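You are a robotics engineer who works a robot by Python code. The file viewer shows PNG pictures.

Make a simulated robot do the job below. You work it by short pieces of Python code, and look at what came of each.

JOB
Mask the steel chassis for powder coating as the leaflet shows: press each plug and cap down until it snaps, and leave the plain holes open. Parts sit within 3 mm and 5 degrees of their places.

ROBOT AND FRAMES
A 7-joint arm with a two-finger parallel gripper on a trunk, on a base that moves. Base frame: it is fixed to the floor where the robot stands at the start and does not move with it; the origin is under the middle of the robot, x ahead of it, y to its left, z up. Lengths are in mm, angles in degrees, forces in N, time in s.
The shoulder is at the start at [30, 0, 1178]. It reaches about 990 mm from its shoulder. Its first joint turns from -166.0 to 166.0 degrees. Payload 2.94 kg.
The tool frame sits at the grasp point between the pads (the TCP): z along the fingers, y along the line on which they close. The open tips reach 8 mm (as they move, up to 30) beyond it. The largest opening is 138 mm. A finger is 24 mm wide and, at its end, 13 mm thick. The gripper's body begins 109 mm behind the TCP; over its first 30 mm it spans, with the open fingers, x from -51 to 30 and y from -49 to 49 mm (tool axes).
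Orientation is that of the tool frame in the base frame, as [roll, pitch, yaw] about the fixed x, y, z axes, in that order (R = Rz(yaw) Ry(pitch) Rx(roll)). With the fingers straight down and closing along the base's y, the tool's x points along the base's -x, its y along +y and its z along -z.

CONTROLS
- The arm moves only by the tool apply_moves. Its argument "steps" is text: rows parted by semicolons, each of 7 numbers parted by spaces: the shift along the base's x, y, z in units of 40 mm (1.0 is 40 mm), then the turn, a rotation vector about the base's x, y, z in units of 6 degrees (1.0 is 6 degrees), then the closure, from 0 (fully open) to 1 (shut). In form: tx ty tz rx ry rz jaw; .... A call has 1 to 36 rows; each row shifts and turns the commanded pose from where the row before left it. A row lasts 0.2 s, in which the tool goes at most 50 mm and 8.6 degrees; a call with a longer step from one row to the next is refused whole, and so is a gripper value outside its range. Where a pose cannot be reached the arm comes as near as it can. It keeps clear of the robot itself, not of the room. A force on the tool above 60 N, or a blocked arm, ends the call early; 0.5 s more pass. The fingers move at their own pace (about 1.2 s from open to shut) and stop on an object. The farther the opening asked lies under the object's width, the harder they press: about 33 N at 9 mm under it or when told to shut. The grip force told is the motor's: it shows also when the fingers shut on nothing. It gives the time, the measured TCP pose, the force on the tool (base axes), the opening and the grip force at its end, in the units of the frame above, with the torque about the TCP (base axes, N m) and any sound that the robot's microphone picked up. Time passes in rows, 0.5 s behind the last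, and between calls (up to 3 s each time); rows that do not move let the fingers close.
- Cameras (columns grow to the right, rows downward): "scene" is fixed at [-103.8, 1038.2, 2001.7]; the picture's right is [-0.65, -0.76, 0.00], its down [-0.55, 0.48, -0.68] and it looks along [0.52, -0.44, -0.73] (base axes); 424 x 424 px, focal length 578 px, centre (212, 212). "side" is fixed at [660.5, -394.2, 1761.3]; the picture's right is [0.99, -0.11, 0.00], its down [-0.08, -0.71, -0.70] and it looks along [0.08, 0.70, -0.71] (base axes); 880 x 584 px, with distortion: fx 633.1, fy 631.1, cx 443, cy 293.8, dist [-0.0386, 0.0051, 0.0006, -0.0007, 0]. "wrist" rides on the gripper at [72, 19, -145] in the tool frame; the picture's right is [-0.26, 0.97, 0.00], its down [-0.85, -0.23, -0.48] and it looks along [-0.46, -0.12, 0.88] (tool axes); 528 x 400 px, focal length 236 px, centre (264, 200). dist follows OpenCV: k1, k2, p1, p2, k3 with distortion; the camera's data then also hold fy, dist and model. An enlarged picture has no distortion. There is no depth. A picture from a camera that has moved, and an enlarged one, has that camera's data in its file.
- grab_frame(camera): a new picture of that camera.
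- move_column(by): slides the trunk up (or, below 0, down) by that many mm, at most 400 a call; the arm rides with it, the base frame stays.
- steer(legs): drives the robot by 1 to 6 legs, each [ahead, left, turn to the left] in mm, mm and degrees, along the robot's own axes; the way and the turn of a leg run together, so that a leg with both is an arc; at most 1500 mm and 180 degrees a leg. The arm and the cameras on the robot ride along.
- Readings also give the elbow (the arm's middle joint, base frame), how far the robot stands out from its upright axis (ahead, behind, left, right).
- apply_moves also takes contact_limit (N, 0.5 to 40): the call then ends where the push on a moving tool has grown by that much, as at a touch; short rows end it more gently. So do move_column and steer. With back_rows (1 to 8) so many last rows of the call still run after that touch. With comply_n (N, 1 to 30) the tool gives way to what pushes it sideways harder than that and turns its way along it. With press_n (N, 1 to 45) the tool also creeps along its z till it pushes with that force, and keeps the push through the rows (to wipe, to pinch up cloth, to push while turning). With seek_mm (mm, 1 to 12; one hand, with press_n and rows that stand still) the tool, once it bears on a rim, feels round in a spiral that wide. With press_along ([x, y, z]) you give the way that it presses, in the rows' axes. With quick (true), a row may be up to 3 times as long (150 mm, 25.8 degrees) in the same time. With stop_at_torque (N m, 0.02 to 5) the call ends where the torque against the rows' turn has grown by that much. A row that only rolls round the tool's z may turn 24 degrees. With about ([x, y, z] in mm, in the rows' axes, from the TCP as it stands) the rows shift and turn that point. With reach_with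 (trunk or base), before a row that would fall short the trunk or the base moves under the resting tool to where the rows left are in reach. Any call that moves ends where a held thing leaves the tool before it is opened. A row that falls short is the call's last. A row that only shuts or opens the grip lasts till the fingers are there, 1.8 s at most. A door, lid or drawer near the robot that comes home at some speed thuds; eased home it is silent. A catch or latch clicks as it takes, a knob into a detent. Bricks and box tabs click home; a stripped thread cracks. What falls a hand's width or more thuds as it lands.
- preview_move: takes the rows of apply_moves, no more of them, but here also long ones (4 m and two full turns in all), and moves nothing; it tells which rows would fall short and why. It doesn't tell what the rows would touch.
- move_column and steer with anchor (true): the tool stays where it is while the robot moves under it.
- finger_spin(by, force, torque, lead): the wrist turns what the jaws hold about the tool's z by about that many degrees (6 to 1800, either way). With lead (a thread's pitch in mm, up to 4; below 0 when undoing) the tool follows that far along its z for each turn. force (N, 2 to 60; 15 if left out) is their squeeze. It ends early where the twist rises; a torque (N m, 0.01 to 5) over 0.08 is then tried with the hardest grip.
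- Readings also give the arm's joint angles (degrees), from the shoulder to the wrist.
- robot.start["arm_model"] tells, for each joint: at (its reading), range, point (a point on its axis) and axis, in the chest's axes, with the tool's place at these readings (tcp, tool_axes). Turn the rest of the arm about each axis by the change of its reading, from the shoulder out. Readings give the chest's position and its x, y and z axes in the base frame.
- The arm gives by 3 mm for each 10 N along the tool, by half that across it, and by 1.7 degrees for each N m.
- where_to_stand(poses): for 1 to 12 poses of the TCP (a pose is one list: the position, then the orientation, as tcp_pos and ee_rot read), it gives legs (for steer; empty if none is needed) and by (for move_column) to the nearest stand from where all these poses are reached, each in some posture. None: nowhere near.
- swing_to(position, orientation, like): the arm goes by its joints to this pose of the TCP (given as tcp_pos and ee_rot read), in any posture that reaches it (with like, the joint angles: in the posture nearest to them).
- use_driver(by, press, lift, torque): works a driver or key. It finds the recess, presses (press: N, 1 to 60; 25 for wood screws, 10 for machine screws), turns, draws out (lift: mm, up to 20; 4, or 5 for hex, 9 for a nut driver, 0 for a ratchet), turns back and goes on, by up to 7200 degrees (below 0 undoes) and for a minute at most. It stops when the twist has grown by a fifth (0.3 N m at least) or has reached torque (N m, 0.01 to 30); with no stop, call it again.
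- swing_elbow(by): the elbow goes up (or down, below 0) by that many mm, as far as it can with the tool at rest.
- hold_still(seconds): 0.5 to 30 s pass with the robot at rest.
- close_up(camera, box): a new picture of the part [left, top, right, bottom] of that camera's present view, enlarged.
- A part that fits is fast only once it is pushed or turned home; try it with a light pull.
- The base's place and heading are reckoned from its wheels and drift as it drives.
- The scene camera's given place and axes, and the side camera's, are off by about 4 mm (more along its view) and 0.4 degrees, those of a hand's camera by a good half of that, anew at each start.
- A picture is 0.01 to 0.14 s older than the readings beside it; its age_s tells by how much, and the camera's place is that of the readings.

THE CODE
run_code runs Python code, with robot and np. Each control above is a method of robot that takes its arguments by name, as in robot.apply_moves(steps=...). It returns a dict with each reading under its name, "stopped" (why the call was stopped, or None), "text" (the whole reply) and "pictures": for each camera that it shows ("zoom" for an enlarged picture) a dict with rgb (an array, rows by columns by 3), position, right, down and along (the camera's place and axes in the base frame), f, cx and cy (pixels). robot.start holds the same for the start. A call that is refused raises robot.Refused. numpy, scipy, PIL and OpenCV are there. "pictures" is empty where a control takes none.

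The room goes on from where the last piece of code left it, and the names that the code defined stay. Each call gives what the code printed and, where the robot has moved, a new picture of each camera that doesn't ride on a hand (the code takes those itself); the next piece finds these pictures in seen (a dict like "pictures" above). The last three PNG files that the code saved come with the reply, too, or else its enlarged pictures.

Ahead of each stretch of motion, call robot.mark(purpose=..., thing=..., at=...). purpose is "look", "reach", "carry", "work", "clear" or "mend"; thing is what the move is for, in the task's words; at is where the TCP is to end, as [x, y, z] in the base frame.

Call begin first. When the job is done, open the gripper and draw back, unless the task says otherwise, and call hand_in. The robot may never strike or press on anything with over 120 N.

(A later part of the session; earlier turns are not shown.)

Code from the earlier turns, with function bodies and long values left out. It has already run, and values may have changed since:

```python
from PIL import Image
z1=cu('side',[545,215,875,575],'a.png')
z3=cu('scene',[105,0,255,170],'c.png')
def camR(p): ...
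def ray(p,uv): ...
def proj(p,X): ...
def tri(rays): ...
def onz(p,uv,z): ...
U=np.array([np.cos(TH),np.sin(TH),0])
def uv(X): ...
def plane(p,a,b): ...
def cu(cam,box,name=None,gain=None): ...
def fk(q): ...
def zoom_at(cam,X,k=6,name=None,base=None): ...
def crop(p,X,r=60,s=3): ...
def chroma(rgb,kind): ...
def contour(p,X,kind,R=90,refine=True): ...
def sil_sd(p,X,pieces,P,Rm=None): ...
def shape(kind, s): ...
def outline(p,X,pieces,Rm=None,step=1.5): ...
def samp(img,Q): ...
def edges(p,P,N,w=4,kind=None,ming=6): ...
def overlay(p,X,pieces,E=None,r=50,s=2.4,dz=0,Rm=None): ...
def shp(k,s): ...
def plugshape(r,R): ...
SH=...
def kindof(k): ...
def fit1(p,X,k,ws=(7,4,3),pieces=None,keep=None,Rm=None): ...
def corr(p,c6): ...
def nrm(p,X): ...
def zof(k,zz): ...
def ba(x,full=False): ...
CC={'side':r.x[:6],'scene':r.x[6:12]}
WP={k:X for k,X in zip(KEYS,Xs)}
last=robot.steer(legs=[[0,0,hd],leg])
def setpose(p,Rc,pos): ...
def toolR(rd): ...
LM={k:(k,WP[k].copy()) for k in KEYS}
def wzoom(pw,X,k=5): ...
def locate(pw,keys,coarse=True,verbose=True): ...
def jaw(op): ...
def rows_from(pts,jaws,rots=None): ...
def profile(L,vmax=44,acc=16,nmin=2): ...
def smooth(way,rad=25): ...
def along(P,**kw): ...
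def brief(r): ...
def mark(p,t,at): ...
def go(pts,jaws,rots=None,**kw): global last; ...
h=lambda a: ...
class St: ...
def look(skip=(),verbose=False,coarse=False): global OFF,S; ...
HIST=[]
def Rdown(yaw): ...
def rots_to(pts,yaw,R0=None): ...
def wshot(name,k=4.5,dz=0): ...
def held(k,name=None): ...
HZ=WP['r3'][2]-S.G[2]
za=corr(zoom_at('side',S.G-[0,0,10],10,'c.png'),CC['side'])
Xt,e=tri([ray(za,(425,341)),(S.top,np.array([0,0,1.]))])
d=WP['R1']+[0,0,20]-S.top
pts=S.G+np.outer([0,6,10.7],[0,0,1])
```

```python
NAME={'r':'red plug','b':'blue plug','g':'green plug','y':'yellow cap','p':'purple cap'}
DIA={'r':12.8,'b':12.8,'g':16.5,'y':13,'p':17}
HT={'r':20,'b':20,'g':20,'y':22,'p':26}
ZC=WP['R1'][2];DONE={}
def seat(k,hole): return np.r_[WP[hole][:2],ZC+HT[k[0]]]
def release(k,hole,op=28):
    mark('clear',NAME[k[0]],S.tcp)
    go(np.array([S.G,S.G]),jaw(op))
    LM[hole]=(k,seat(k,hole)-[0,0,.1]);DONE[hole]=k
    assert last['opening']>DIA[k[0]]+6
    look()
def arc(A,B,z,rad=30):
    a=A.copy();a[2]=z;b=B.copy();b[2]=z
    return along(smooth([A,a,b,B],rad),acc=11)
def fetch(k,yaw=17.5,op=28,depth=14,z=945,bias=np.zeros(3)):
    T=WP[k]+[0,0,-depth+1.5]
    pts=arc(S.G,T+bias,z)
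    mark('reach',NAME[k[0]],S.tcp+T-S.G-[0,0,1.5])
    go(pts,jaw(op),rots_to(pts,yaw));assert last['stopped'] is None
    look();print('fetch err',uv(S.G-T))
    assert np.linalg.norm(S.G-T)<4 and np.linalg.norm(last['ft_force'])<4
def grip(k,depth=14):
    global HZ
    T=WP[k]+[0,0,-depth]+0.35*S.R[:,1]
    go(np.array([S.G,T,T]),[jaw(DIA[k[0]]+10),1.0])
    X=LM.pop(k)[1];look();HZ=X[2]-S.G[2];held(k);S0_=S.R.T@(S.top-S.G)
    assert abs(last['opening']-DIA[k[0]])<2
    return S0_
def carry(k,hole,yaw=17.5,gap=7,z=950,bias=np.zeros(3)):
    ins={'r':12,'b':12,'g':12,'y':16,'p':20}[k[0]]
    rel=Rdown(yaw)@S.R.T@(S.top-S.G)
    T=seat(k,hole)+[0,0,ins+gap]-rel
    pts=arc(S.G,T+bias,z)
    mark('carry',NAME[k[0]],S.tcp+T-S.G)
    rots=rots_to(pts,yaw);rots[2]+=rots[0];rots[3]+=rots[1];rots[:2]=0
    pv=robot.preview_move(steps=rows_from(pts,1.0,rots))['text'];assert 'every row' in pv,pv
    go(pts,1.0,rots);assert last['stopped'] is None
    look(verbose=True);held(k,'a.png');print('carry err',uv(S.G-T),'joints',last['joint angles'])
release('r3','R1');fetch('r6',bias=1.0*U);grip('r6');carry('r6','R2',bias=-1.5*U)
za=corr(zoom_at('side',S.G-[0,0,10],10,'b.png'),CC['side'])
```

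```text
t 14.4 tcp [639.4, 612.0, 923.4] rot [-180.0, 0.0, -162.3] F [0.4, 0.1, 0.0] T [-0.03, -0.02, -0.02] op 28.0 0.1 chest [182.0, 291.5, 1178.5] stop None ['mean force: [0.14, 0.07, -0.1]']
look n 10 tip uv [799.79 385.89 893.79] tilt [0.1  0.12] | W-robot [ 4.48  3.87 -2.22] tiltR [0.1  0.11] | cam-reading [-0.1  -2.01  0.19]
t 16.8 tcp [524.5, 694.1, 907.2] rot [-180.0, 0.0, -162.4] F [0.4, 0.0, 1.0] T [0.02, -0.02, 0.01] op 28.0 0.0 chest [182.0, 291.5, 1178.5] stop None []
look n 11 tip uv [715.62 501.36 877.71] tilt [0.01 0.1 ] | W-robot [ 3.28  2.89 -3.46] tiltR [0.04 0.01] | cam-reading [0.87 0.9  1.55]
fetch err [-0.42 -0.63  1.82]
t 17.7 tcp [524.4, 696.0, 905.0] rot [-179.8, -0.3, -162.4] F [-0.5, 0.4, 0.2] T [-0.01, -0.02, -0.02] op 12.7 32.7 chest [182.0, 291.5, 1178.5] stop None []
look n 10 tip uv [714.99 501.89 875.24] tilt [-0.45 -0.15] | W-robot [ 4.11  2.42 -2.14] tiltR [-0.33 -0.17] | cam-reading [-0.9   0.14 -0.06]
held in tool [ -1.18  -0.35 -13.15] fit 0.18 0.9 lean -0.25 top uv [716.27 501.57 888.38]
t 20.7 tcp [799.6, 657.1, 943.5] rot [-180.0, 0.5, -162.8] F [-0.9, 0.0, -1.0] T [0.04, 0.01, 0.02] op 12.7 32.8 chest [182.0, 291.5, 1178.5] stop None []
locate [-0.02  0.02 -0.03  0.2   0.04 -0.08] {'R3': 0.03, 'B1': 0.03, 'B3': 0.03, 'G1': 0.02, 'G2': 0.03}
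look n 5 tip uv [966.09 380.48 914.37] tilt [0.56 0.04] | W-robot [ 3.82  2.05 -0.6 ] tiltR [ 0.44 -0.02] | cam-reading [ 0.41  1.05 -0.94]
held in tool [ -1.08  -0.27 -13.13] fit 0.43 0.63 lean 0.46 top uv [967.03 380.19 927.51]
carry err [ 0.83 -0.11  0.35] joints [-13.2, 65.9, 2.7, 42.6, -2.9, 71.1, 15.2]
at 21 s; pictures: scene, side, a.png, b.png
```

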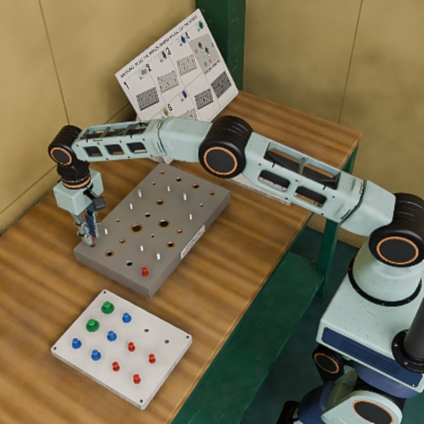

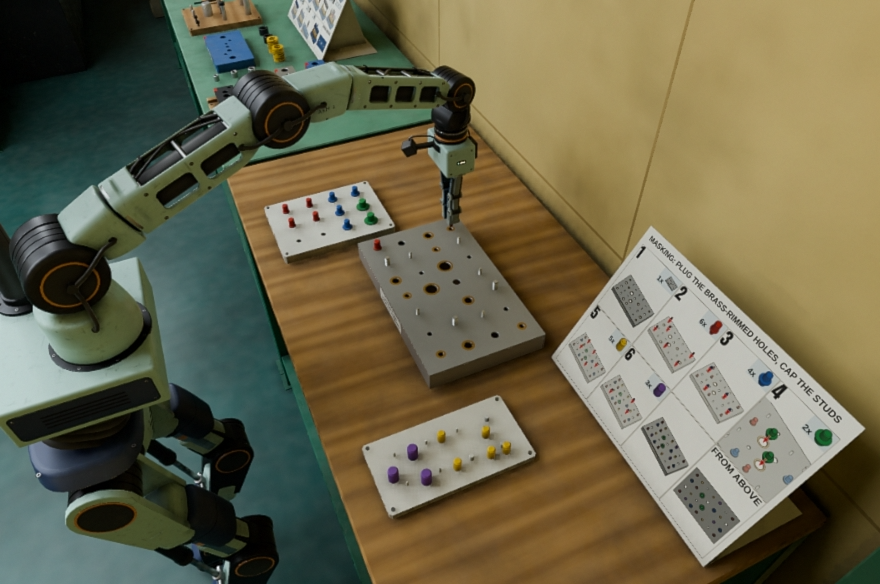

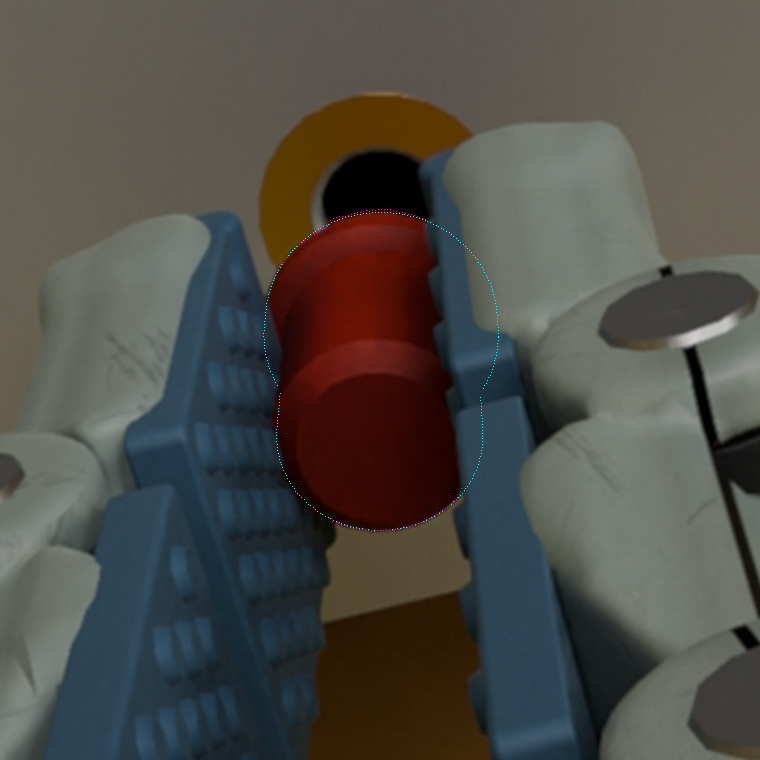

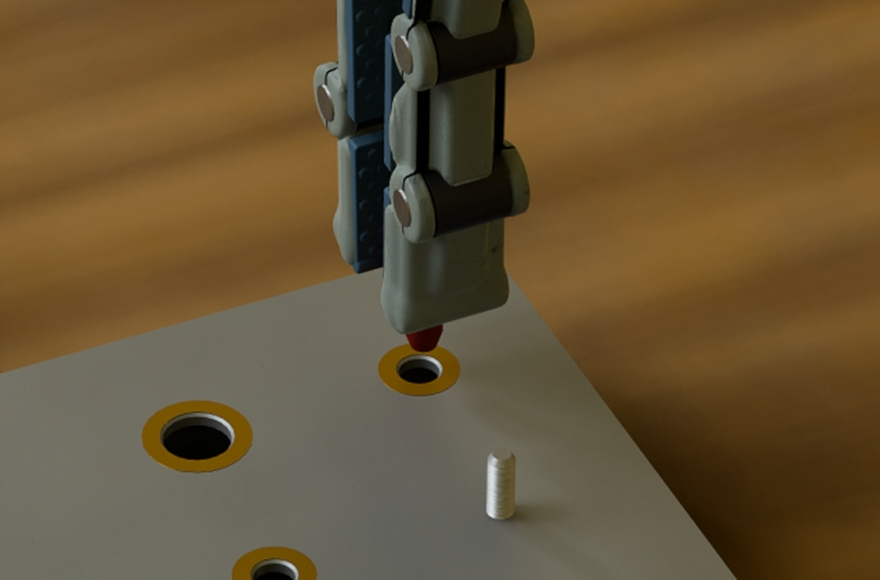

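```python
AXT=HIST[-2].R.T@np.array([0,0,1.])
def snapped(): return 'snap' in last['text']
def press(k,hole,over=9,lim=32,yaw=17.5):
    global OVER
    st=seat(k,hole);L={'r':30,'b':30,'g':30,'y':22,'p':26}[k[0]]
    bot=S.top-L*(S.R@AXT)
    d=np.r_[(st-bot)[:2],st[2]-S.top[2]];print('press d',uv(d))
    assert np.linalg.norm(d[:2])<4
    n=int(np.ceil((-d[2]+over-5)/4.2))
    zs=np.r_[0,-1.8,np.linspace(-5,d[2]-over,n+1)];fr=np.r_[0,.65,np.ones(n+1)]
    pts=S.G+np.c_[fr*d[0],fr*d[1],zs]
    mark('work',NAME[k[0]],S.tcp+d)
    go(pts,1.0,contact_limit=lim);sn=snapped();OVER=over
    look();held(k,'a.png');e=S.top-st;print('SNAP' if sn else 'NO SNAP','seat err',uv(e))
    return sn and abs(e[2])<.9 and last['stopped'] is None
def pull(k,hole):
    up=last['ft_force'][2]*.5+2.0
    go(S.G+np.outer([0,up*.6,up],[0,0,1]),1.0)
    look();held(k);e=S.top-seat(k,hole);print('pull',last['ft_force'][2],'seat err',uv(e))
    return abs(e[2])<.9 and 'heard' not in last['text']
assert press('r6','R2')
assert pull('r6','R2')
```

```text
press d [ -1.13  -0.05 -19.34]
t 22.7 tcp [797.2, 657.6, 923.6] rot [-180.0, 0.7, -162.7] F [-0.4, -2.3, 15.8] T [-0.1, 0.07, 0.0] op 12.7 32.6 chest [181.1, 289.9, 1178.4] stop None ['heard: snap']
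look n 3 tip uv [965.29 380.56 894.71] tilt [ 0.77 -0.14] | W-robot [ 5.89  3.39 -2.04] tiltR [ 0.71 -0.12] | cam-reading [-0.46 -1.37  0.74]
held in tool [ -1.15  -0.36 -13.12] fit 0.18 0.88 lean -0.23 top uv [966.26 380.21 907.85]
SNAP seat err [-0.17 -0.02 -0.32]
t 23.3 tcp [797.3, 657.7, 923.7] rot [-179.8, 0.6, -162.8] F [2.1, -1.0, 0.6] T [-0.02, -0.06, -0.04] op 12.7 32.7 chest [183.2, 290.4, 1178.2] stop None []
look n 3 tip uv [965.35 380.6  894.62] tilt [ 0.39 -0.2 ] | W-robot [ 5.37  3.89 -2.27] tiltR [ 0.41 -0.18] | cam-reading [ 0.14 -1.87  0.78]
held in tool [ -1.15  -0.36 -13.13] fit 0.19 0.88 lean -0.23 top uv [966.4  380.27 907.76]
pull 0.6 seat err [-0.03  0.03 -0.4 ]
at 23 s; pictures: scene, side, a.png
```

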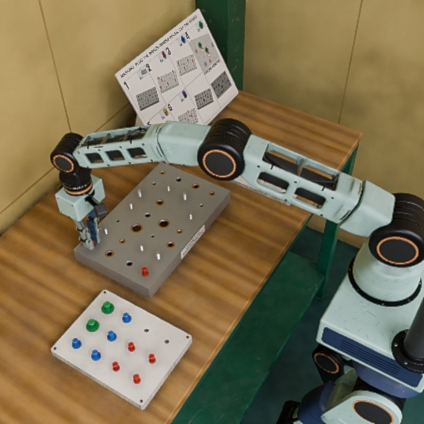

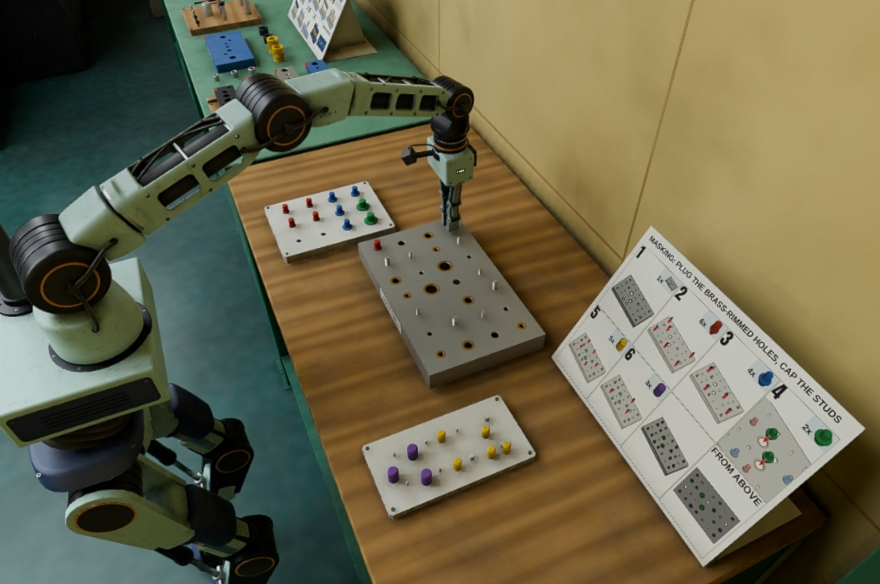

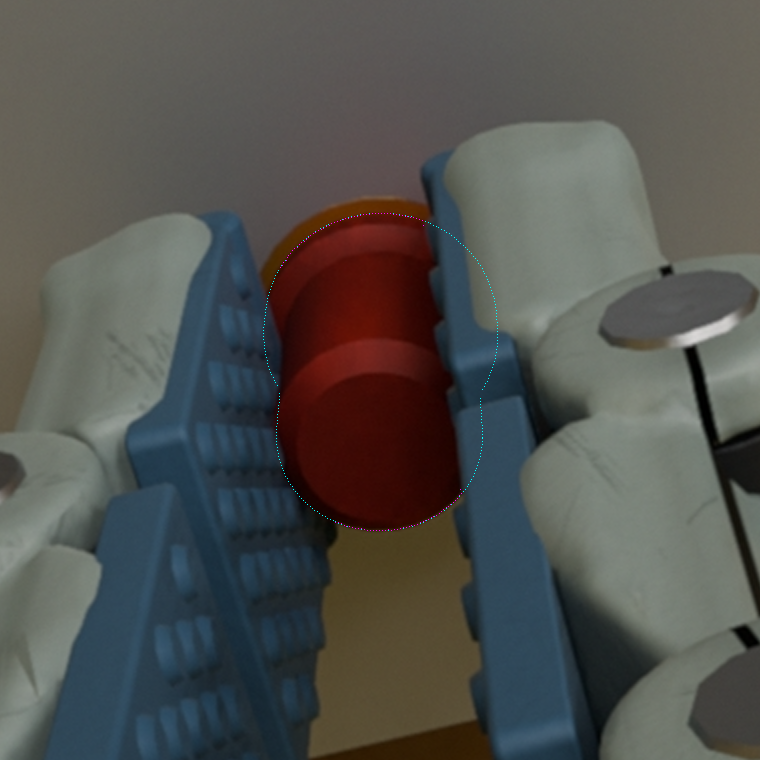

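```python
def pull(k,hole,up=None):
    if up is None: up=OVER+2.6
    go(S.G+np.outer([0,up*.6,up] if up>4 else [0,up],[0,0,1]),1.0);ok='heard' not in last['text']
    look();held(k);e=S.top-seat(k,hole)
    if last['ft_force'][2]>-1.5 and abs(e[2])<.9 and ok and up>4: return pull(k,hole,2.0)
    print('PULL',last['ft_force'][2],'seat err',uv(e))
    return abs(e[2])<.9 and ok
def grip(k,depth=14):
    global HZ,AXT
    T=WP[k]+[0,0,-depth]+0.35*S.R[:,1]
    go(np.array([S.G,T,T]),[jaw(DIA[k[0]]+10),1.0])
    X=LM.pop(k)[1];look();HZ=X[2]-S.G[2];AXT=S.R.T@np.array([0,0,1.]);held(k)
    assert abs(last['opening']-DIA[k[0]])<2
assert pull('r6','R2',2.0)
release('r6','R2');fetch('r5',bias=1.5*U-[0,0,1.5]);grip('r5');carry('r5','R3',bias=-2*U)
assert S.q>.5 and len(S.obs)>=4
assert press('r5','R3')
assert pull('r5','R3')
```

```text
t 23.7 tcp [797.3, 657.7, 923.7] rot [-179.8, 0.5, -162.8] F [2.1, -0.4, -2.1] T [-0.05, -0.1, 0.05] op 12.7 32.6 chest [183.6, 290.6, 1178.3] stop None []
look n 3 tip uv [965.36 380.59 894.65] tilt [ 0.37 -0.22] | W-robot [ 5.36  3.91 -2.21] tiltR [ 0.37 -0.21] | cam-reading [ 0.17 -1.88  0.74]
held in tool [ -1.15  -0.37 -13.13] fit 0.19 0.88 lean -0.22 top uv [966.41 380.25 907.79]
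PULL -2.1 seat err [-0.02  0.02 -0.38]
t 24.3 tcp [797.5, 658.0, 927.3] rot [179.8, 0.3, -162.8] F [0.0, 0.5, 0.4] T [-0.03, -0.01, 0.01] op 27.7 0.0 chest [183.1, 290.5, 1178.5] stop None ['mean force: [1.31, -0.11, -1.04]']
look n 3 tip uv [964.57 382.22 896.82] tilt [0.23 0.18] | W-robot [ 4.49  2.77 -2.62] tiltR [0.27 0.3 ] | cam-reading [ 0.03  0.4  -0.27]
t 27.4 tcp [509.7, 747.5, 902.6] rot [-179.9, 0.2, -162.3] F [-0.8, 0.5, -1.0] T [-0.03, 0.01, 0.02] op 27.7 0.1 chest [183.1, 290.5, 1178.5] stop None []
look n 10 tip uv [716.56 555.69 874.12] tilt [-0.01 -0.01] | W-robot [ 3.39  3.03 -1.72] tiltR [-0.01 -0.09] | cam-reading [-0.7  -0.23  0.82]
fetch err [ 0.18 -1.54 -1.76]
t 28.3 tcp [507.9, 747.8, 903.5] rot [-179.9, 0.2, -162.3] F [-0.1, 0.7, 0.1] T [0.03, 0.0, 0.01] op 12.8 33.0 chest [183.0, 290.5, 1178.5] stop None []
look n 7 tip uv [716.48 558.07 874.04] tilt [-0.    0.02] | W-robot [ 3.09  3.88 -2.36] tiltR [ 0.05 -0.04] | cam-reading [1.11 0.43 0.48]
held in tool [ -0.17  -0.37 -14.34] fit 0.19 0.93 lean 0.23 top uv [716.65 557.68 888.38]
t 31.4 tcp [759.5, 592.2, 942.7] rot [-179.9, 0.2, -162.3] F [0.9, 0.2, 0.0] T [0.02, -0.05, 0.04] op 12.8 32.0 chest [183.1, 290.5, 1178.5] stop None []
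locate [-0.03  0.02 -0.    0.07  0.12  0.01] {'R4': 0.03, 'R6': 0.02, 'B1': 0.02, 'B2': 0.04, 'B3': 0.05, 'G1': 0.08, 'G2': 0.04}
look n 7 tip uv [908.7  330.75 914.04] tilt [ 0.01 -0.01] | W-robot [ 4.26  2.89 -2.43] tiltR [-0.01 -0.17] | cam-reading [ 0.99 -0.1   1.35]
held in tool [ -0.13  -0.32 -14.34] fit 0.29 0.67 lean 0.68 top uv [908.82 330.43 928.38]
carry err [-0.99 -1.09  1.22] joints [-9.8, 52.3, 1.9, 69.5, -1.9, 58.2, 11.6]
press d [  1.03   1.05 -20.22]
t 33.2 tcp [761.2, 593.8, 922.5] rot [-180.0, 0.2, -162.4] F [-0.6, -1.8, 16.5] T [-0.05, 0.11, 0.0] op 12.8 33.1 chest [181.8, 290.6, 1178.2] stop None ['heard: snap']
look n 8 tip uv [909.92 331.83 893.4 ] tilt [ 0.23 -0.01] | W-robot [ 4.84  3.89 -1.16] tiltR [ 0.24 -0.12] | cam-reading [-0.61 -1.03 -0.35]
held in tool [ -0.15  -0.38 -14.34] fit 0.15 0.89 lean 0.16 top uv [910.01 331.45 907.74]
SNAP seat err [ 0.16 -0.01 -0.42]
t 34.0 tcp [761.4, 593.8, 922.6] rot [-179.8, 0.0, -162.4] F [0.9, 0.7, -5.9] T [0.01, -0.06, 0.01] op 12.8 32.8 chest [183.2, 291.8, 1177.4] stop None []
look n 8 tip uv [909.95 331.82 893.5 ] tilt [-0.05  0.01] | W-robot [ 5.37  3.01 -3.25] tiltR [ 0.01 -0.04] | cam-reading [-1.19 -0.15  1.73]
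held in tool [ -0.15  -0.37 -14.34] fit 0.19 0.9 lean 0.24 top uv [910.11 331.45 907.84]
PULL -5.9 seat err [ 0.25 -0.01 -0.33]
at 34 s; pictures: scene, side, a.png
```

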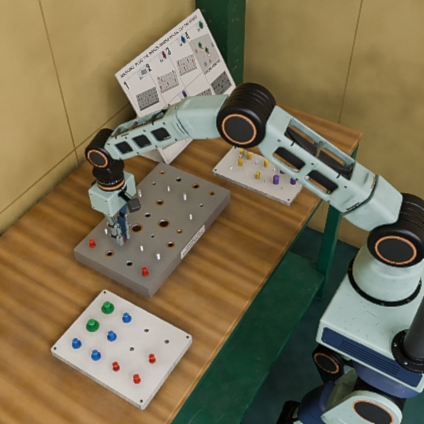

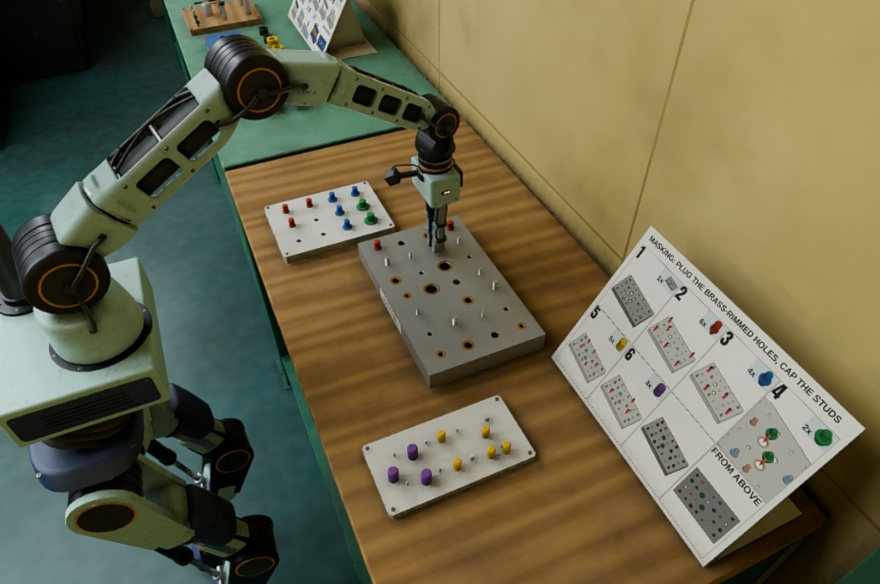

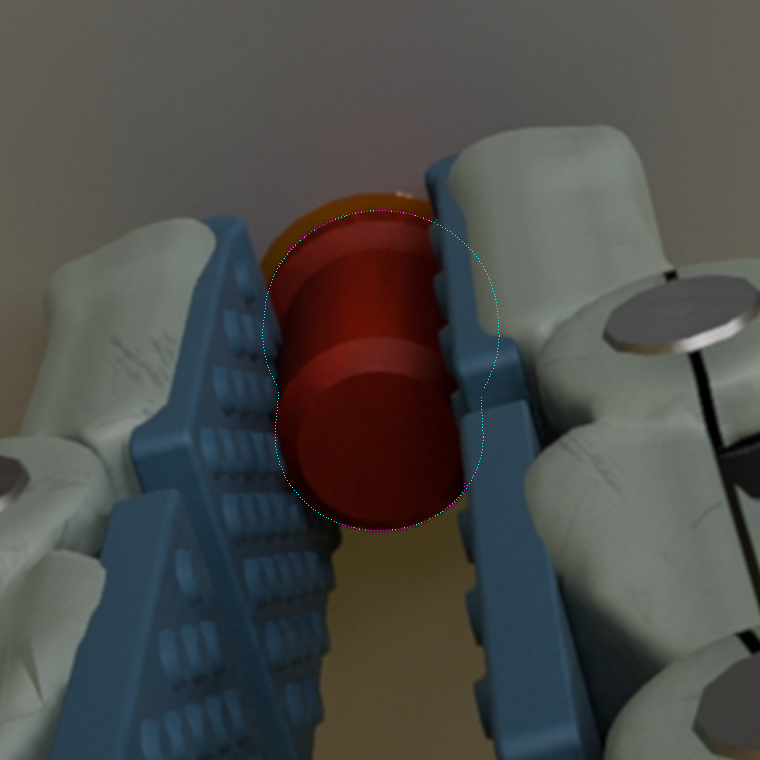

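```python
for a,b in (((324,226),(180,410)),((481,19),(48,186)),((567,561),(358,229))):
    print('leaflet',uv(tri([ray(corr(z1,CC['side']),a),ray(corr(z3,CC['scene']),b)])[0]))
def cycle(prev,k,hole,over=9,op=28):
    release(*prev,op=op)
    fetch(k,op=op,bias=0.8*U-[0,0,.5]);grip(k);carry(k,hole,bias=-1.3*U)
    assert S.q>.5 and len(S.obs)>=3
    assert press(k,hole,over)
    assert pull(k,hole)
cycle(('r5','R3'),'r2','R4')
cycle(('r2','R4'),'r1','R5')
```

```text
leaflet [996.66   5.37 854.61]
leaflet [1148.57    6.16 1113.04]
leaflet [ 991.44 -415.82  856.55]
t 35.0 tcp [761.5, 593.9, 923.0] rot [-179.8, 0.1, -162.4] F [-0.2, -1.2, 0.4] T [0.05, 0.02, 0.02] op 27.8 0.1 chest [182.7, 291.6, 1177.7] stop None ['mean force: [-0.38, -0.84, 0.11]']
look n 7 tip uv [910.14 331.9  893.89] tilt [-0. -0.] | W-robot [ 5.39  3.01 -3.22] tiltR [ 0.06 -0.04] | cam-reading [-1.16 -0.13  1.69]
t 38.3 tcp [455.1, 734.0, 907.1] rot [-179.8, 0.1, -162.4] F [0.5, -0.4, 0.2] T [0.02, 0.01, -0.02] op 27.8 0.2 chest [182.8, 291.4, 1178.6] stop None []
look n 4 tip uv [660.2  559.24 877.82] tilt [0.07 0.04] | W-robot [ 3.61  3.24 -2.09] tiltR [0.08 0.02] | cam-reading [-1.22 -0.98  0.39]
fetch err [-0.88  1.67  1.94]
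t 39.0 tcp [455.6, 731.3, 904.4] rot [-179.8, 0.1, -162.4] F [-0.7, 0.2, -0.4] T [-0.02, 0.01, 0.01] op 12.9 33.0 chest [182.8, 291.4, 1178.6] stop None []
look n 4 tip uv [661.54 557.52 874.08] tilt [ 0.25 -0.02] | W-robot [ 2.15  4.01 -3.35] tiltR [-0.02 -0.09] | cam-reading [ 1.98 -0.7   0.61]
held in tool [  0.34  -0.29 -14.3 ] fit 0.21 0.96 lean -0.25 top uv [661.13 557.23 888.38]
t 42.4 tcp [691.6, 464.0, 943.1] rot [-179.8, 0.1, -162.4] F [0.0, 0.0, -0.1] T [-0.01, 0.03, 0.01] op 12.9 32.4 chest [182.9, 291.3, 1178.6] stop None []
locate [-0.08 -0.1  -0.07 -0.4   0.59 -0.18] {'R1': 0.05, 'R2': 0.08, 'R3': 0.13, 'R5': 0.07, 'B1': 0.38, 'B2': 0.1, 'B4': 0.14}
look n 7 tip uv [802.98 229.8  913.49] tilt [ 0.08 -0.12] | W-robot [ 4.16  2.63 -3.11] tiltR [ 0.03 -0.12] | cam-reading [-0.46  0.13  1.07]
held in tool [  0.41  -0.18 -14.3 ] fit 0.44 0.8 lean 0.1 top uv [802.54 229.65 927.78]
carry err [-0.98 -1.27  0.62] joints [-1.8, 36.5, 0.0, 100.4, -0.1, 43.1, 1.4]
press d [  1.16   1.18 -19.62]
t 44.4 tcp [691.4, 465.2, 922.9] rot [-179.9, 0.3, -162.3] F [-4.2, -0.7, 22.0] T [-0.04, 0.1, -0.02] op 12.9 32.8 chest [181.8, 290.2, 1178.1] stop None ['heard: snap']
look n 6 tip uv [804.09 231.1  893.9 ] tilt [ 0.26 -0.15] | W-robot [ 4.22  1.97 -2.22] tiltR [ 0.2  -0.11] | cam-reading [0.33 0.89 0.79]
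held in tool [  0.36  -0.29 -14.3 ] fit 0.08 0.91 lean 0.02 top uv [803.67 230.85 908.19]
SNAP seat err [0.05 0.08 0.03]
t 45.0 tcp [691.6, 465.2, 923.0] rot [179.9, 0.0, -162.3] F [-1.2, 0.1, -5.4] T [0.01, -0.03, 0.01] op 12.9 32.9 chest [183.0, 291.8, 1177.6] stop None []
look n 6 tip uv [804.13 231.08 894.  ] tilt [-0.03 -0.05] | W-robot [ 5.04  1.44 -1.69] tiltR [-0.11  0.01] | cam-reading [-0.49  1.4   0.26]
held in tool [  0.36  -0.29 -14.3 ] fit 0.12 0.92 lean 0.08 top uv [803.78 230.81 908.3 ]
PULL -5.4 seat err [0.16 0.03 0.13]
t 46.2 tcp [691.7, 465.3, 923.2] rot [180.0, 0.1, -162.3] F [-0.4, 0.9, -0.6] T [0.0, -0.01, 0.02] op 27.8 0.0 chest [182.6, 291.6, 1178.1] stop None ['mean force: [-0.06, -0.04, -0.56]']
look n 9 tip uv [804.22 231.03 894.21] tilt [ 0.1  -0.05] | W-robot [ 5.02  1.44 -1.67] tiltR [-0.04 -0.02] | cam-reading [-0.54  1.3   0.26]
t 49.7 tcp [438.8, 786.2, 907.0] rot [180.0, -0.2, -162.4] F [-0.5, 0.4, 0.1] T [0.01, -0.02, 0.0] op 27.8 0.1 chest [182.7, 291.6, 1178.1] stop None []
look n 4 tip uv [661.59 613.64 877.65] tilt [-0.23  0.08] | W-robot [ 2.98  4.5  -2.42] tiltR [-0.34  0.11] | cam-reading [ 0.38 -2.57  0.63]
fetch err [0.14 0.81 1.76]
t 50.4 tcp [438.7, 784.9, 903.5] rot [179.9, -0.2, -162.4] F [-0.3, -0.9, -0.9] T [-0.02, -0.01, 0.03] op 12.6 32.6 chest [182.6, 291.5, 1178.1] stop None []
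look n 2 tip uv [660.59 612.96 874.1 ] tilt [-0.24  0.11] | W-robot [ 3.21  3.93 -3.32] tiltR [-0.24  0.06] | cam-reading [-0.42 -1.45  1.48]
held in tool [ -1.06  -0.38 -14.29] fit 0.16 0.92 lean -0.11 top uv [661.7  612.54 888.38]
t 54.6 tcp [738.3, 313.4, 941.4] rot [-179.8, 0.0, -162.4] F [0.3, 0.2, -0.2] T [0.01, -0.04, 0.02] op 12.6 32.6 chest [182.7, 291.6, 1178.1] stop None []
locate [-0.24 -0.08 -0.16  0.03  1.52 -0.47] {'R4': 0.1, 'R6': 0.1, 'B3': 0.09, 'G1': 0.07, 'G2': 0.15, 'y1': 0.32, 'y2': 0.19, 'y3': 0.09, 'y4': 0.01, 'y5': 0.18, 'p1': 0.06}
look n 11 tip uv [801.73  69.42 911.75] tilt [-0.07  0.02] | W-robot [ 4.95  0.67 -1.67] tiltR [-0.04 -0.13] | cam-reading [-0.34 -0.62 -0.41]
held in tool [ -1.    -0.31 -14.29] fit 0.31 0.67 lean 0.21 top uv [802.75  69.1  926.04]
carry err [ 0.33 -1.95 -1.13] joints [14.2, 39.2, -2.1, 95.5, 1.7, 45.3, -17.5]
press d [ -0.38   1.94 -17.87]
t 56.5 tcp [737.0, 313.6, 923.6] rot [-179.8, 0.1, -162.4] F [-1.9, -0.2, 16.9] T [-0.03, 0.09, -0.04] op 12.6 33.2 chest [181.9, 290.4, 1177.0] stop None ['heard: snap']
look n 7 tip uv [801.4   70.97 893.58] tilt [0.08 0.07] | W-robot [ 5.16  1.24 -1.77] tiltR [-0.02 -0.15] | cam-reading [ 0.28 -0.22 -0.67]
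held in tool [ -1.03  -0.39 -14.28] fit 0.13 0.87 lean -0.08 top uv [802.41  70.56 907.87]
SNAP seat err [-0.05 -0.42 -0.3 ]
t 57.3 tcp [736.3, 312.5, 925.8] rot [-179.8, 0.0, -162.4] F [0.3, 0.1, -6.1] T [0.0, -0.04, 0.0] op 12.6 32.8 chest [183.9, 290.2, 1178.0] stop None []
look n 7 tip uv [801.42  70.94 894.85] tilt [-0.07  0.12] | W-robot [ 3.7   0.34 -1.76] tiltR [-0.08  0.05] | cam-reading [ 2.8   1.38 -1.62]
held in tool [ -1.03  -0.38 -14.29] fit 0.12 0.88 lean -0.07 top uv [802.47  70.52 909.13]
PULL -6.1 seat err [ 0.01 -0.47  0.96]
Traceback (most recent call last):
  File "code31", line 11, in <module>
    cycle(('r2','R4'),'r1','R5')
    ~~~~~^^^^^^^^^^^^^^^^^^^^^^^
  File "code31", line 9, in cycle
    assert pull(k,hole)
           ~~~~^^^^^^^^
AssertionError
at 57 s; pictures: scene, side, a.png
```

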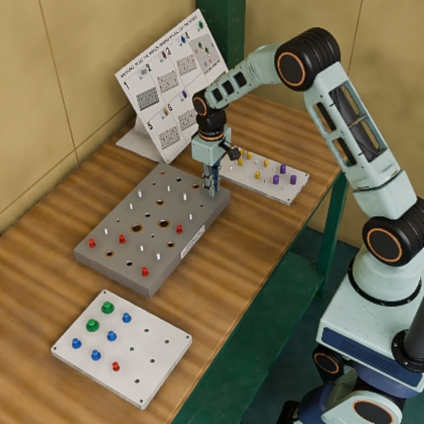

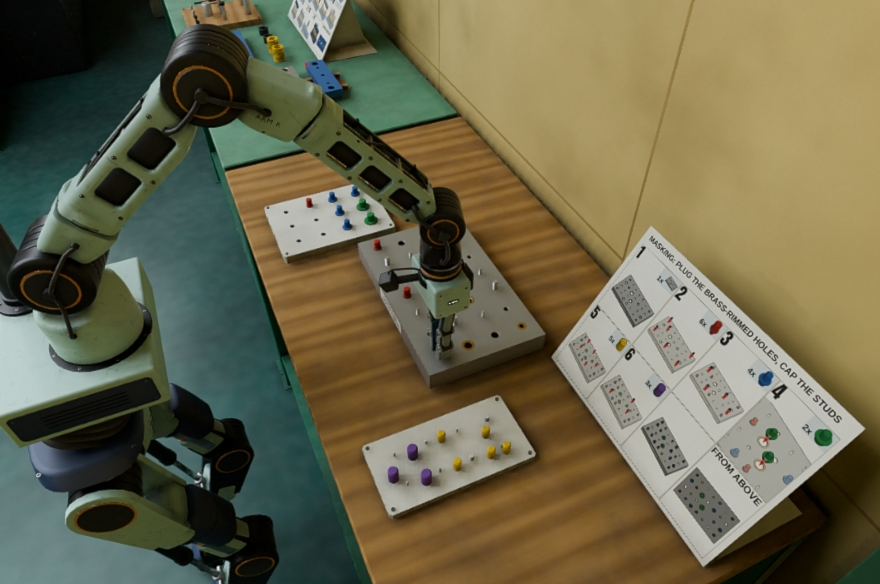

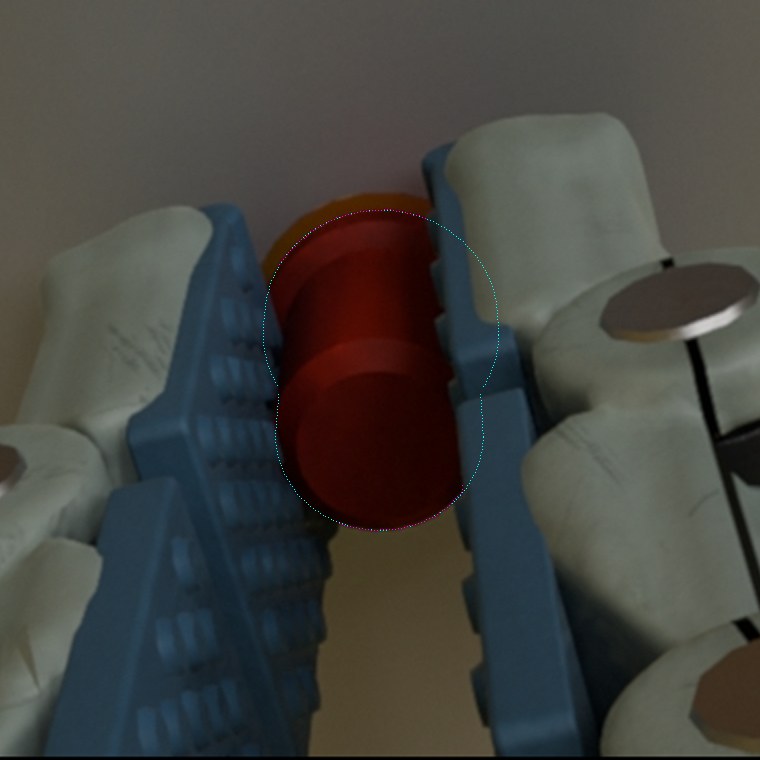

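```python
def survey(names,cams=('side','scene'),name=None):
    ims=[]
    for n in names:
        k,X=LM[n];out=[];col=[];rays=[]
        for c in cams:
            z=corr(zoom_at(c,X),CC[c]);Xf,e,fr,E=fit1(z,X,k)
            col.append(overlay(z,X,SH[k[0]],None,55,1.6,-10 if k[0] not in 'RBG' else 0))
            if Xf is not None and fr>.6:
                dz=tri([ray(z,proj(z,Xf)),(X,np.array([0,0,1.]))])[0][2]-X[2]
                out.append(f'{c} dxy {uv(Xf-X)[:2]} or dz {dz:.2f} q {fr:.2f}');rays.append(ray(z,proj(z,Xf)))
        print(n,k,' | '.join(out),'3D',uv(tri(rays)[0]-X) if len(rays)==2 else '');ims.append(np.vstack(col))
    if name: Image.fromarray(np.hstack(ims)).save(name)
survey(['R1','R2','R3','R4','R6','B1','B4','G1'],name='b.png')
look(verbose=True);held('r1','a.png');print(last['text'])
```

```text
R1 r3 side dxy [0.17 0.69] or dz 0.60 q 0.95 | scene dxy [ 0.06 -0.02] or dz 0.06 q 0.68 3D [-0.05  0.2   0.39]
R2 r6 scene dxy [-0.09 -0.06] or dz -0.03 q 0.68 3D 
R3 r5 scene dxy [ 0.14 -0.14] or dz 0.22 q 0.67 3D 
R4 r2 side dxy [0.25 0.28] or dz 0.35 q 0.92 | scene dxy [ 0.16 -0.21] or dz 0.29 q 0.62 3D [ 0.08 -0.02  0.28]
R6 R6 side dxy [0.   0.02] or dz 0.02 q 1.00 | scene dxy [ 0.05 -0.01] or dz 0.04 q 1.00 3D [0.02 0.01 0.02]
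B1 B1 scene dxy [-0.02 -0.03] or dz 0.01 q 1.00 3D 
B4 B4 side dxy [-0.03 -0.01] or dz -0.03 q 1.00 | scene dxy [ 0.   -0.04] or dz 0.03 q 1.00 3D [-0.02 -0.02  0.02]
G1 G1 scene dxy [0.   0.04] or dz -0.03 q 1.00 3D 
locate [ 0.05  0.06  0.02  0.17 -0.28  0.1 ] {'R4': 0.19, 'B3': 0.06, 'G2': 0.06, 'y1': 0.06, 'y3': 0.08, 'y4': 0.02, 'y5': 0.14}
look n 7 tip uv [801.4   70.96 894.84] tilt [-0.05  0.11] | W-robot [ 3.68  0.36 -1.77] tiltR [-0.08  0.05] | cam-reading [ 2.8   1.38 -1.62]
held in tool [ -1.03  -0.37 -14.29] fit 0.13 0.88 lean -0.06 top uv [802.44  70.56 909.12]
clock: 57.3
tcp_pos: [736.3, 312.5, 925.8]
ee_rot: [-179.8, 0.0, -162.4]
ft_force: [0.3, 0.1, -6.1]
ft_torque: [0.0, -0.04, 0.0]
opening: 12.6
gripper_force: 32.8
joint angles: [14.1, 40.8, -2.0, 95.9, 1.8, 43.3, -17.4]
elbow: [473.0, 313.5, 1430.5]
joints allow a turn about the tool's z of: [230.0, -200.0]
trunk travel left (down, up): [-397.0, 56.0]
robot x, y, heading: [180.0, 290.4, 17.5]
stands out: [588.0, 283.0, 283.0, 283.0]
chest position: [183.9, 290.2, 1178.0]
chest axes: [[0.9551, 0.2963, -0.0005], [-0.2963, 0.9551, 0.0002], [0.0006, 0.0, 1.0]]
at 57 s; pictures: b.png, a.png
```

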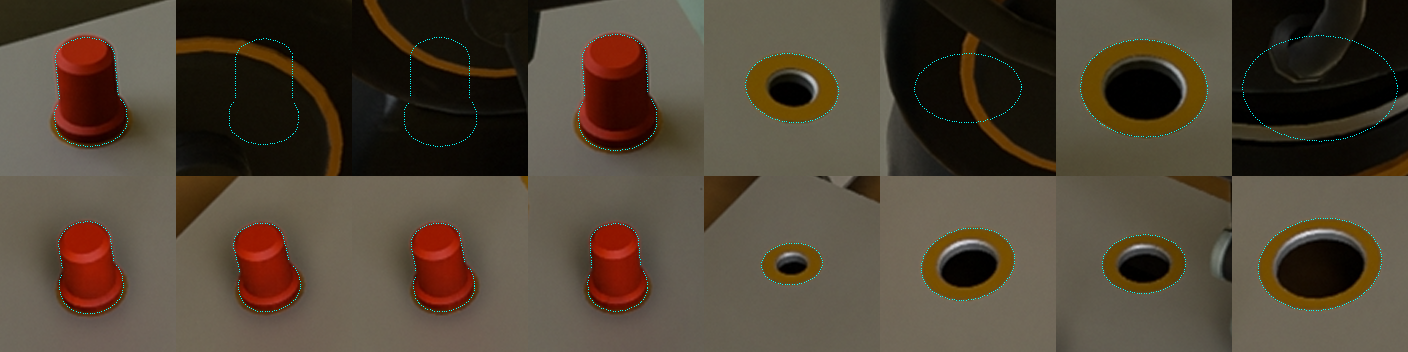

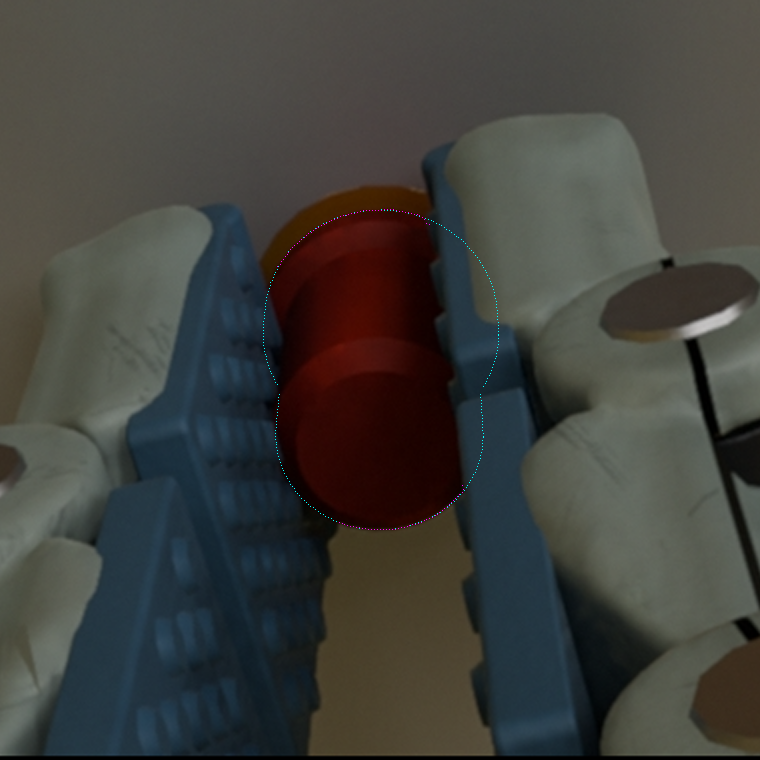

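```python
def kz():
    r=np.hypot(*(uv(S.G)[:2]-[294,224]));return np.interp(r,[510,535,625,690],[2.36,2.2,1.93,1.55])
def pull(k,hole,up=None,z0=None):
    if z0 is None: z0=S.G[2]
    first=up is None
    if first: up=(last['ft_force'][2]+2.8)/kz()
    go(S.G+np.outer([0,up*.6,up] if up>4 else [0,up],[0,0,1]),1.0);ok='heard' not in last['text']
    look();held(k);e=S.top-seat(k,hole);rise=S.G[2]-z0
    if last['ft_force'][2]>-1.0 and rise<.4 and ok and first: return pull(k,hole,(last['ft_force'][2]+2.8)/kz(),z0)
    print('PULL',last['ft_force'][2],'rise',round(rise,2),'seat err',uv(e))
    return rise<.4 and ok
mark('mend','red plug',S.tcp+[0,0,14])
go(S.G+np.outer([0,3,8,12],[0,0,1]),1.0);look();held('r1')
assert press('r1','R5')
assert pull('r1','R5')
```

```text
t 58.2 tcp [738.9, 313.5, 939.7] rot [-179.8, 0.1, -162.4] F [-0.1, 0.2, -0.1] T [-0.03, 0.03, -0.01] op 12.6 33.1 chest [183.2, 291.1, 1178.1] stop None ['heard: pop']
look n 11 tip uv [802.13  70.97 910.05] tilt [0.04 0.01] | W-robot [ 4.56  0.99 -1.66] tiltR [-0.06 -0.15] | cam-reading [-0.15  0.7  -0.42]
held in tool [ -1.    -0.35 -14.28] fit 0.34 0.62 lean 0.77 top uv [803.12  70.6  924.34]
press d [ -0.8    0.44 -16.17]
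t 59.9 tcp [736.9, 313.3, 923.3] rot [-179.8, 0.2, -162.4] F [-1.5, -2.0, 16.1] T [-0.05, 0.09, -0.03] op 12.6 32.8 chest [181.2, 290.5, 1178.2] stop None ['heard: snap']
look n 6 tip uv [801.    71.15 893.62] tilt [0.13 0.03] | W-robot [ 5.28  1.86 -1.54] tiltR [ 0.06 -0.16] | cam-reading [-0.09 -0.41 -0.57]
held in tool [ -1.19  -0.36 -14.28] fit 0.51 0.45 lean -1.15 top uv [802.16  70.78 907.9 ]
SNAP seat err [-0.3  -0.21 -0.26]
t 60.5 tcp [737.0, 313.3, 923.3] rot [-179.9, -0.1, -162.5] F [1.5, -1.1, -0.5] T [-0.07, -0.03, 0.01] op 12.6 32.7 chest [182.6, 290.7, 1179.2] stop None []
look n 6 tip uv [801.03  71.06 893.66] tilt [-0.07  0.1 ] | W-robot [ 4.73  1.13 -1.81] tiltR [-0.08 -0.12] | cam-reading [ 0.47  0.25 -0.26]
held in tool [ -1.18  -0.36 -14.29] fit 0.49 0.45 lean -1.12 top uv [802.23  70.67 907.95]
t 60.9 tcp [737.0, 313.3, 923.4] rot [-179.8, -0.1, -162.5] F [1.3, -1.2, -2.3] T [-0.04, 0.0, -0.01] op 12.6 32.4 chest [182.8, 290.7, 1179.5] stop None []
look n 6 tip uv [801.01  71.11 893.69] tilt [ 0.01 -0.  ] | W-robot [ 4.68  1.17 -1.79] tiltR [-0.08 -0.16] | cam-reading [ 0.49  0.27 -0.35]
held in tool [ -1.17  -0.36 -14.28] fit 0.58 0.47 lean -1.07 top uv [802.18  70.73 907.98]
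PULL -2.3 rise 0.07 seat err [-0.28 -0.25 -0.19]
at 61 s; pictures: scene, side, a.png
```

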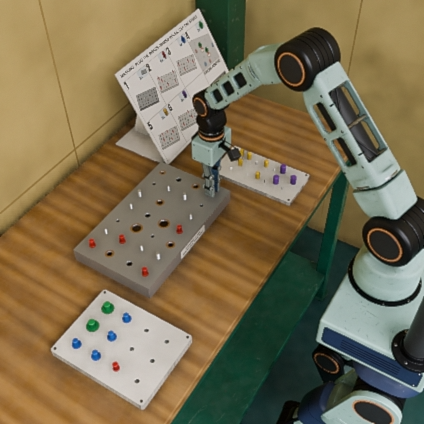

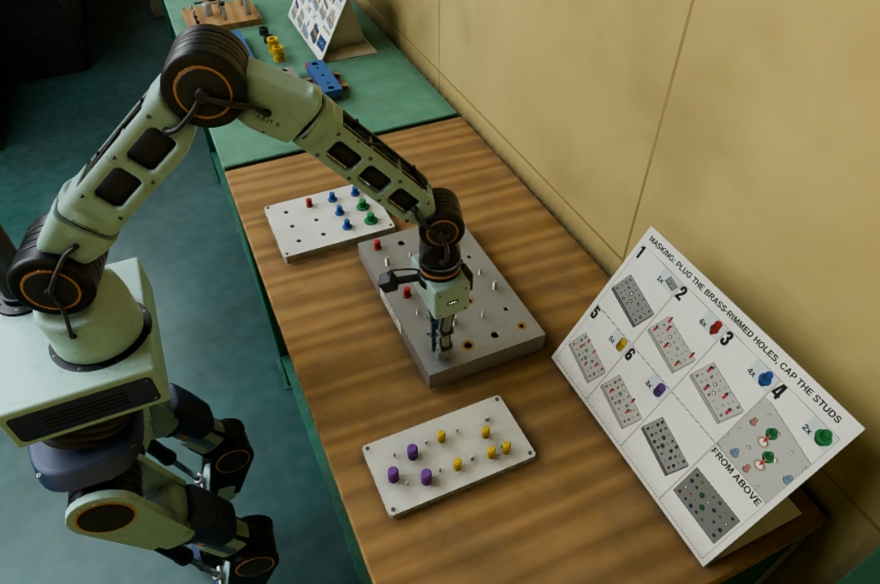

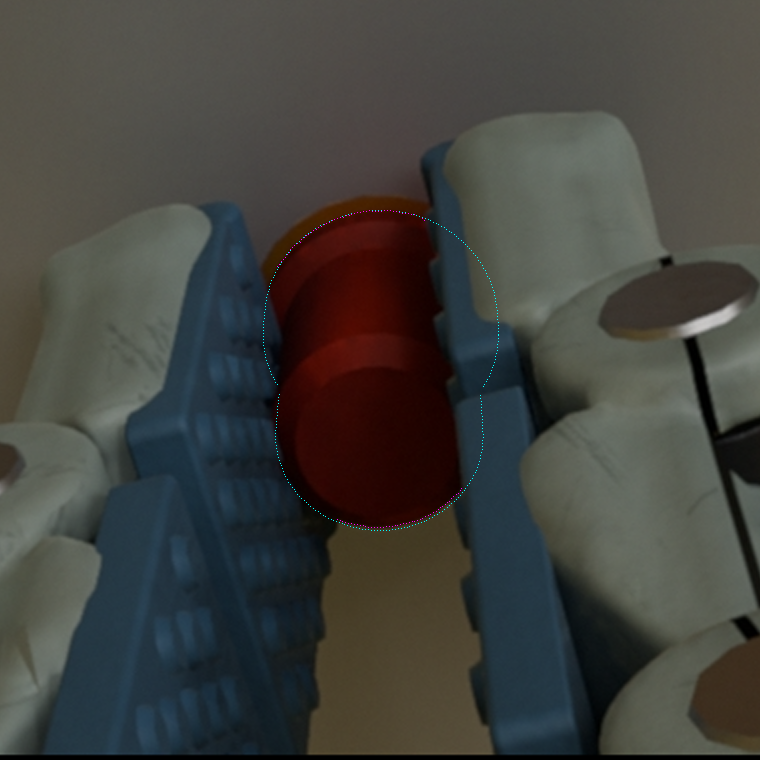

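```python
def kz():
    r=np.hypot(*(uv(S.G)[:2]-[294,224]));return np.interp(r,[510,535,625,690],[2.2,2.05,1.85,1.55])
cycle(('r1','R5'),'r4','R6',over=9.5)
release('r4','R6');fetch('b3',bias=.8*U-[0,0,.5]);grip('b3');carry('b3','B1',gap=10,bias=-1.0*U)
za=corr(zoom_at('side',S.G-[0,0,10],10,'b.png'),CC['side'])
```

```text
t 61.7 tcp [737.4, 314.2, 925.1] rot [-179.9, -0.1, -162.5] F [0.7, 0.2, 0.6] T [0.01, 0.0, 0.02] op 27.7 0.0 chest [182.4, 290.8, 1179.6] stop None ['mean force: [0.59, -0.43, -0.89]']
look n 8 tip uv [801.02  71.19 894.91] tilt [-0.09  0.08] | W-robot [ 3.87  1.9  -1.66] tiltR [-0.06 -0.08] | cam-reading [ 0.65 -1.15 -0.95]
t 65.9 tcp [489.5, 803.5, 905.2] rot [-179.7, 0.2, -162.4] F [0.1, 0.5, 0.0] T [0.01, -0.02, -0.02] op 27.7 0.1 chest [182.5, 290.7, 1179.6] stop None []
look n 6 tip uv [715.87 615.3  875.01] tilt [ 0.16 -0.11] | W-robot [ 3.64  4.12 -2.74] tiltR [ 0.09 -0.33] | cam-reading [ 0.21 -1.1   0.13]
fetch err [-0.83  2.89 -0.87]
t 66.6 tcp [490.7, 800.6, 903.6] rot [-179.7, 0.2, -162.4] F [-0.3, 0.0, -0.1] T [-0.01, 0.04, 0.02] op 12.8 32.6 chest [182.4, 290.8, 1179.6] stop None []
look n 3 tip uv [716.43 612.14 873.7 ] tilt [ 0.13 -0.15] | W-robot [ 2.69  3.69 -1.81] tiltR [ 0.05 -0.32] | cam-reading [ 1.51 -0.7  -0.52]
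held in tool [ -0.61  -0.26 -14.68] fit 0.29 0.88 lean -0.1 top uv [717.01 611.91 888.38]
t 71.1 tcp [894.7, 362.7, 942.7] rot [-179.7, 0.2, -162.4] F [-0.9, -0.4, -0.3] T [0.02, 0.01, -0.01] op 12.8 32.9 chest [182.4, 290.8, 1179.6] stop None []
locate [-0.    0.    0.   -0.02 -0.    0.  ] {'B3': 0.0}
look n 1 tip uv [967.3   69.14 912.84] tilt [ 0.26 -0.3 ] | W-robot [ 5.8   1.13 -2.28] tiltR [ 0.16 -0.24] | cam-reading [ 0.3   0.13 -0.01]
held in tool [ -0.56  -0.23 -14.68] fit 0.48 0.6 lean -0.23 top uv [967.79  68.98 927.52]
carry err [ 1.69 -0.86  0.35] joints [11.7, 65.9, -0.4, 42.7, 0.1, 71.1, -12.3]
Traceback (most recent call last):
  File "code34", line 4, in <module>
    cycle(('r1','R5'),'r4','R6',over=9.5)
    ~~~~~^^^^^^^^^^^^^^^^^^^^^^^^^^^^^^^^
  File "code31", line 7, in cycle
    assert S.q>.5 and len(S.obs)>=3
           ^^^^^^^^^^^^^^^^^^^^^^^^
AssertionError
at 71 s; pictures: scene, side, a.png
```

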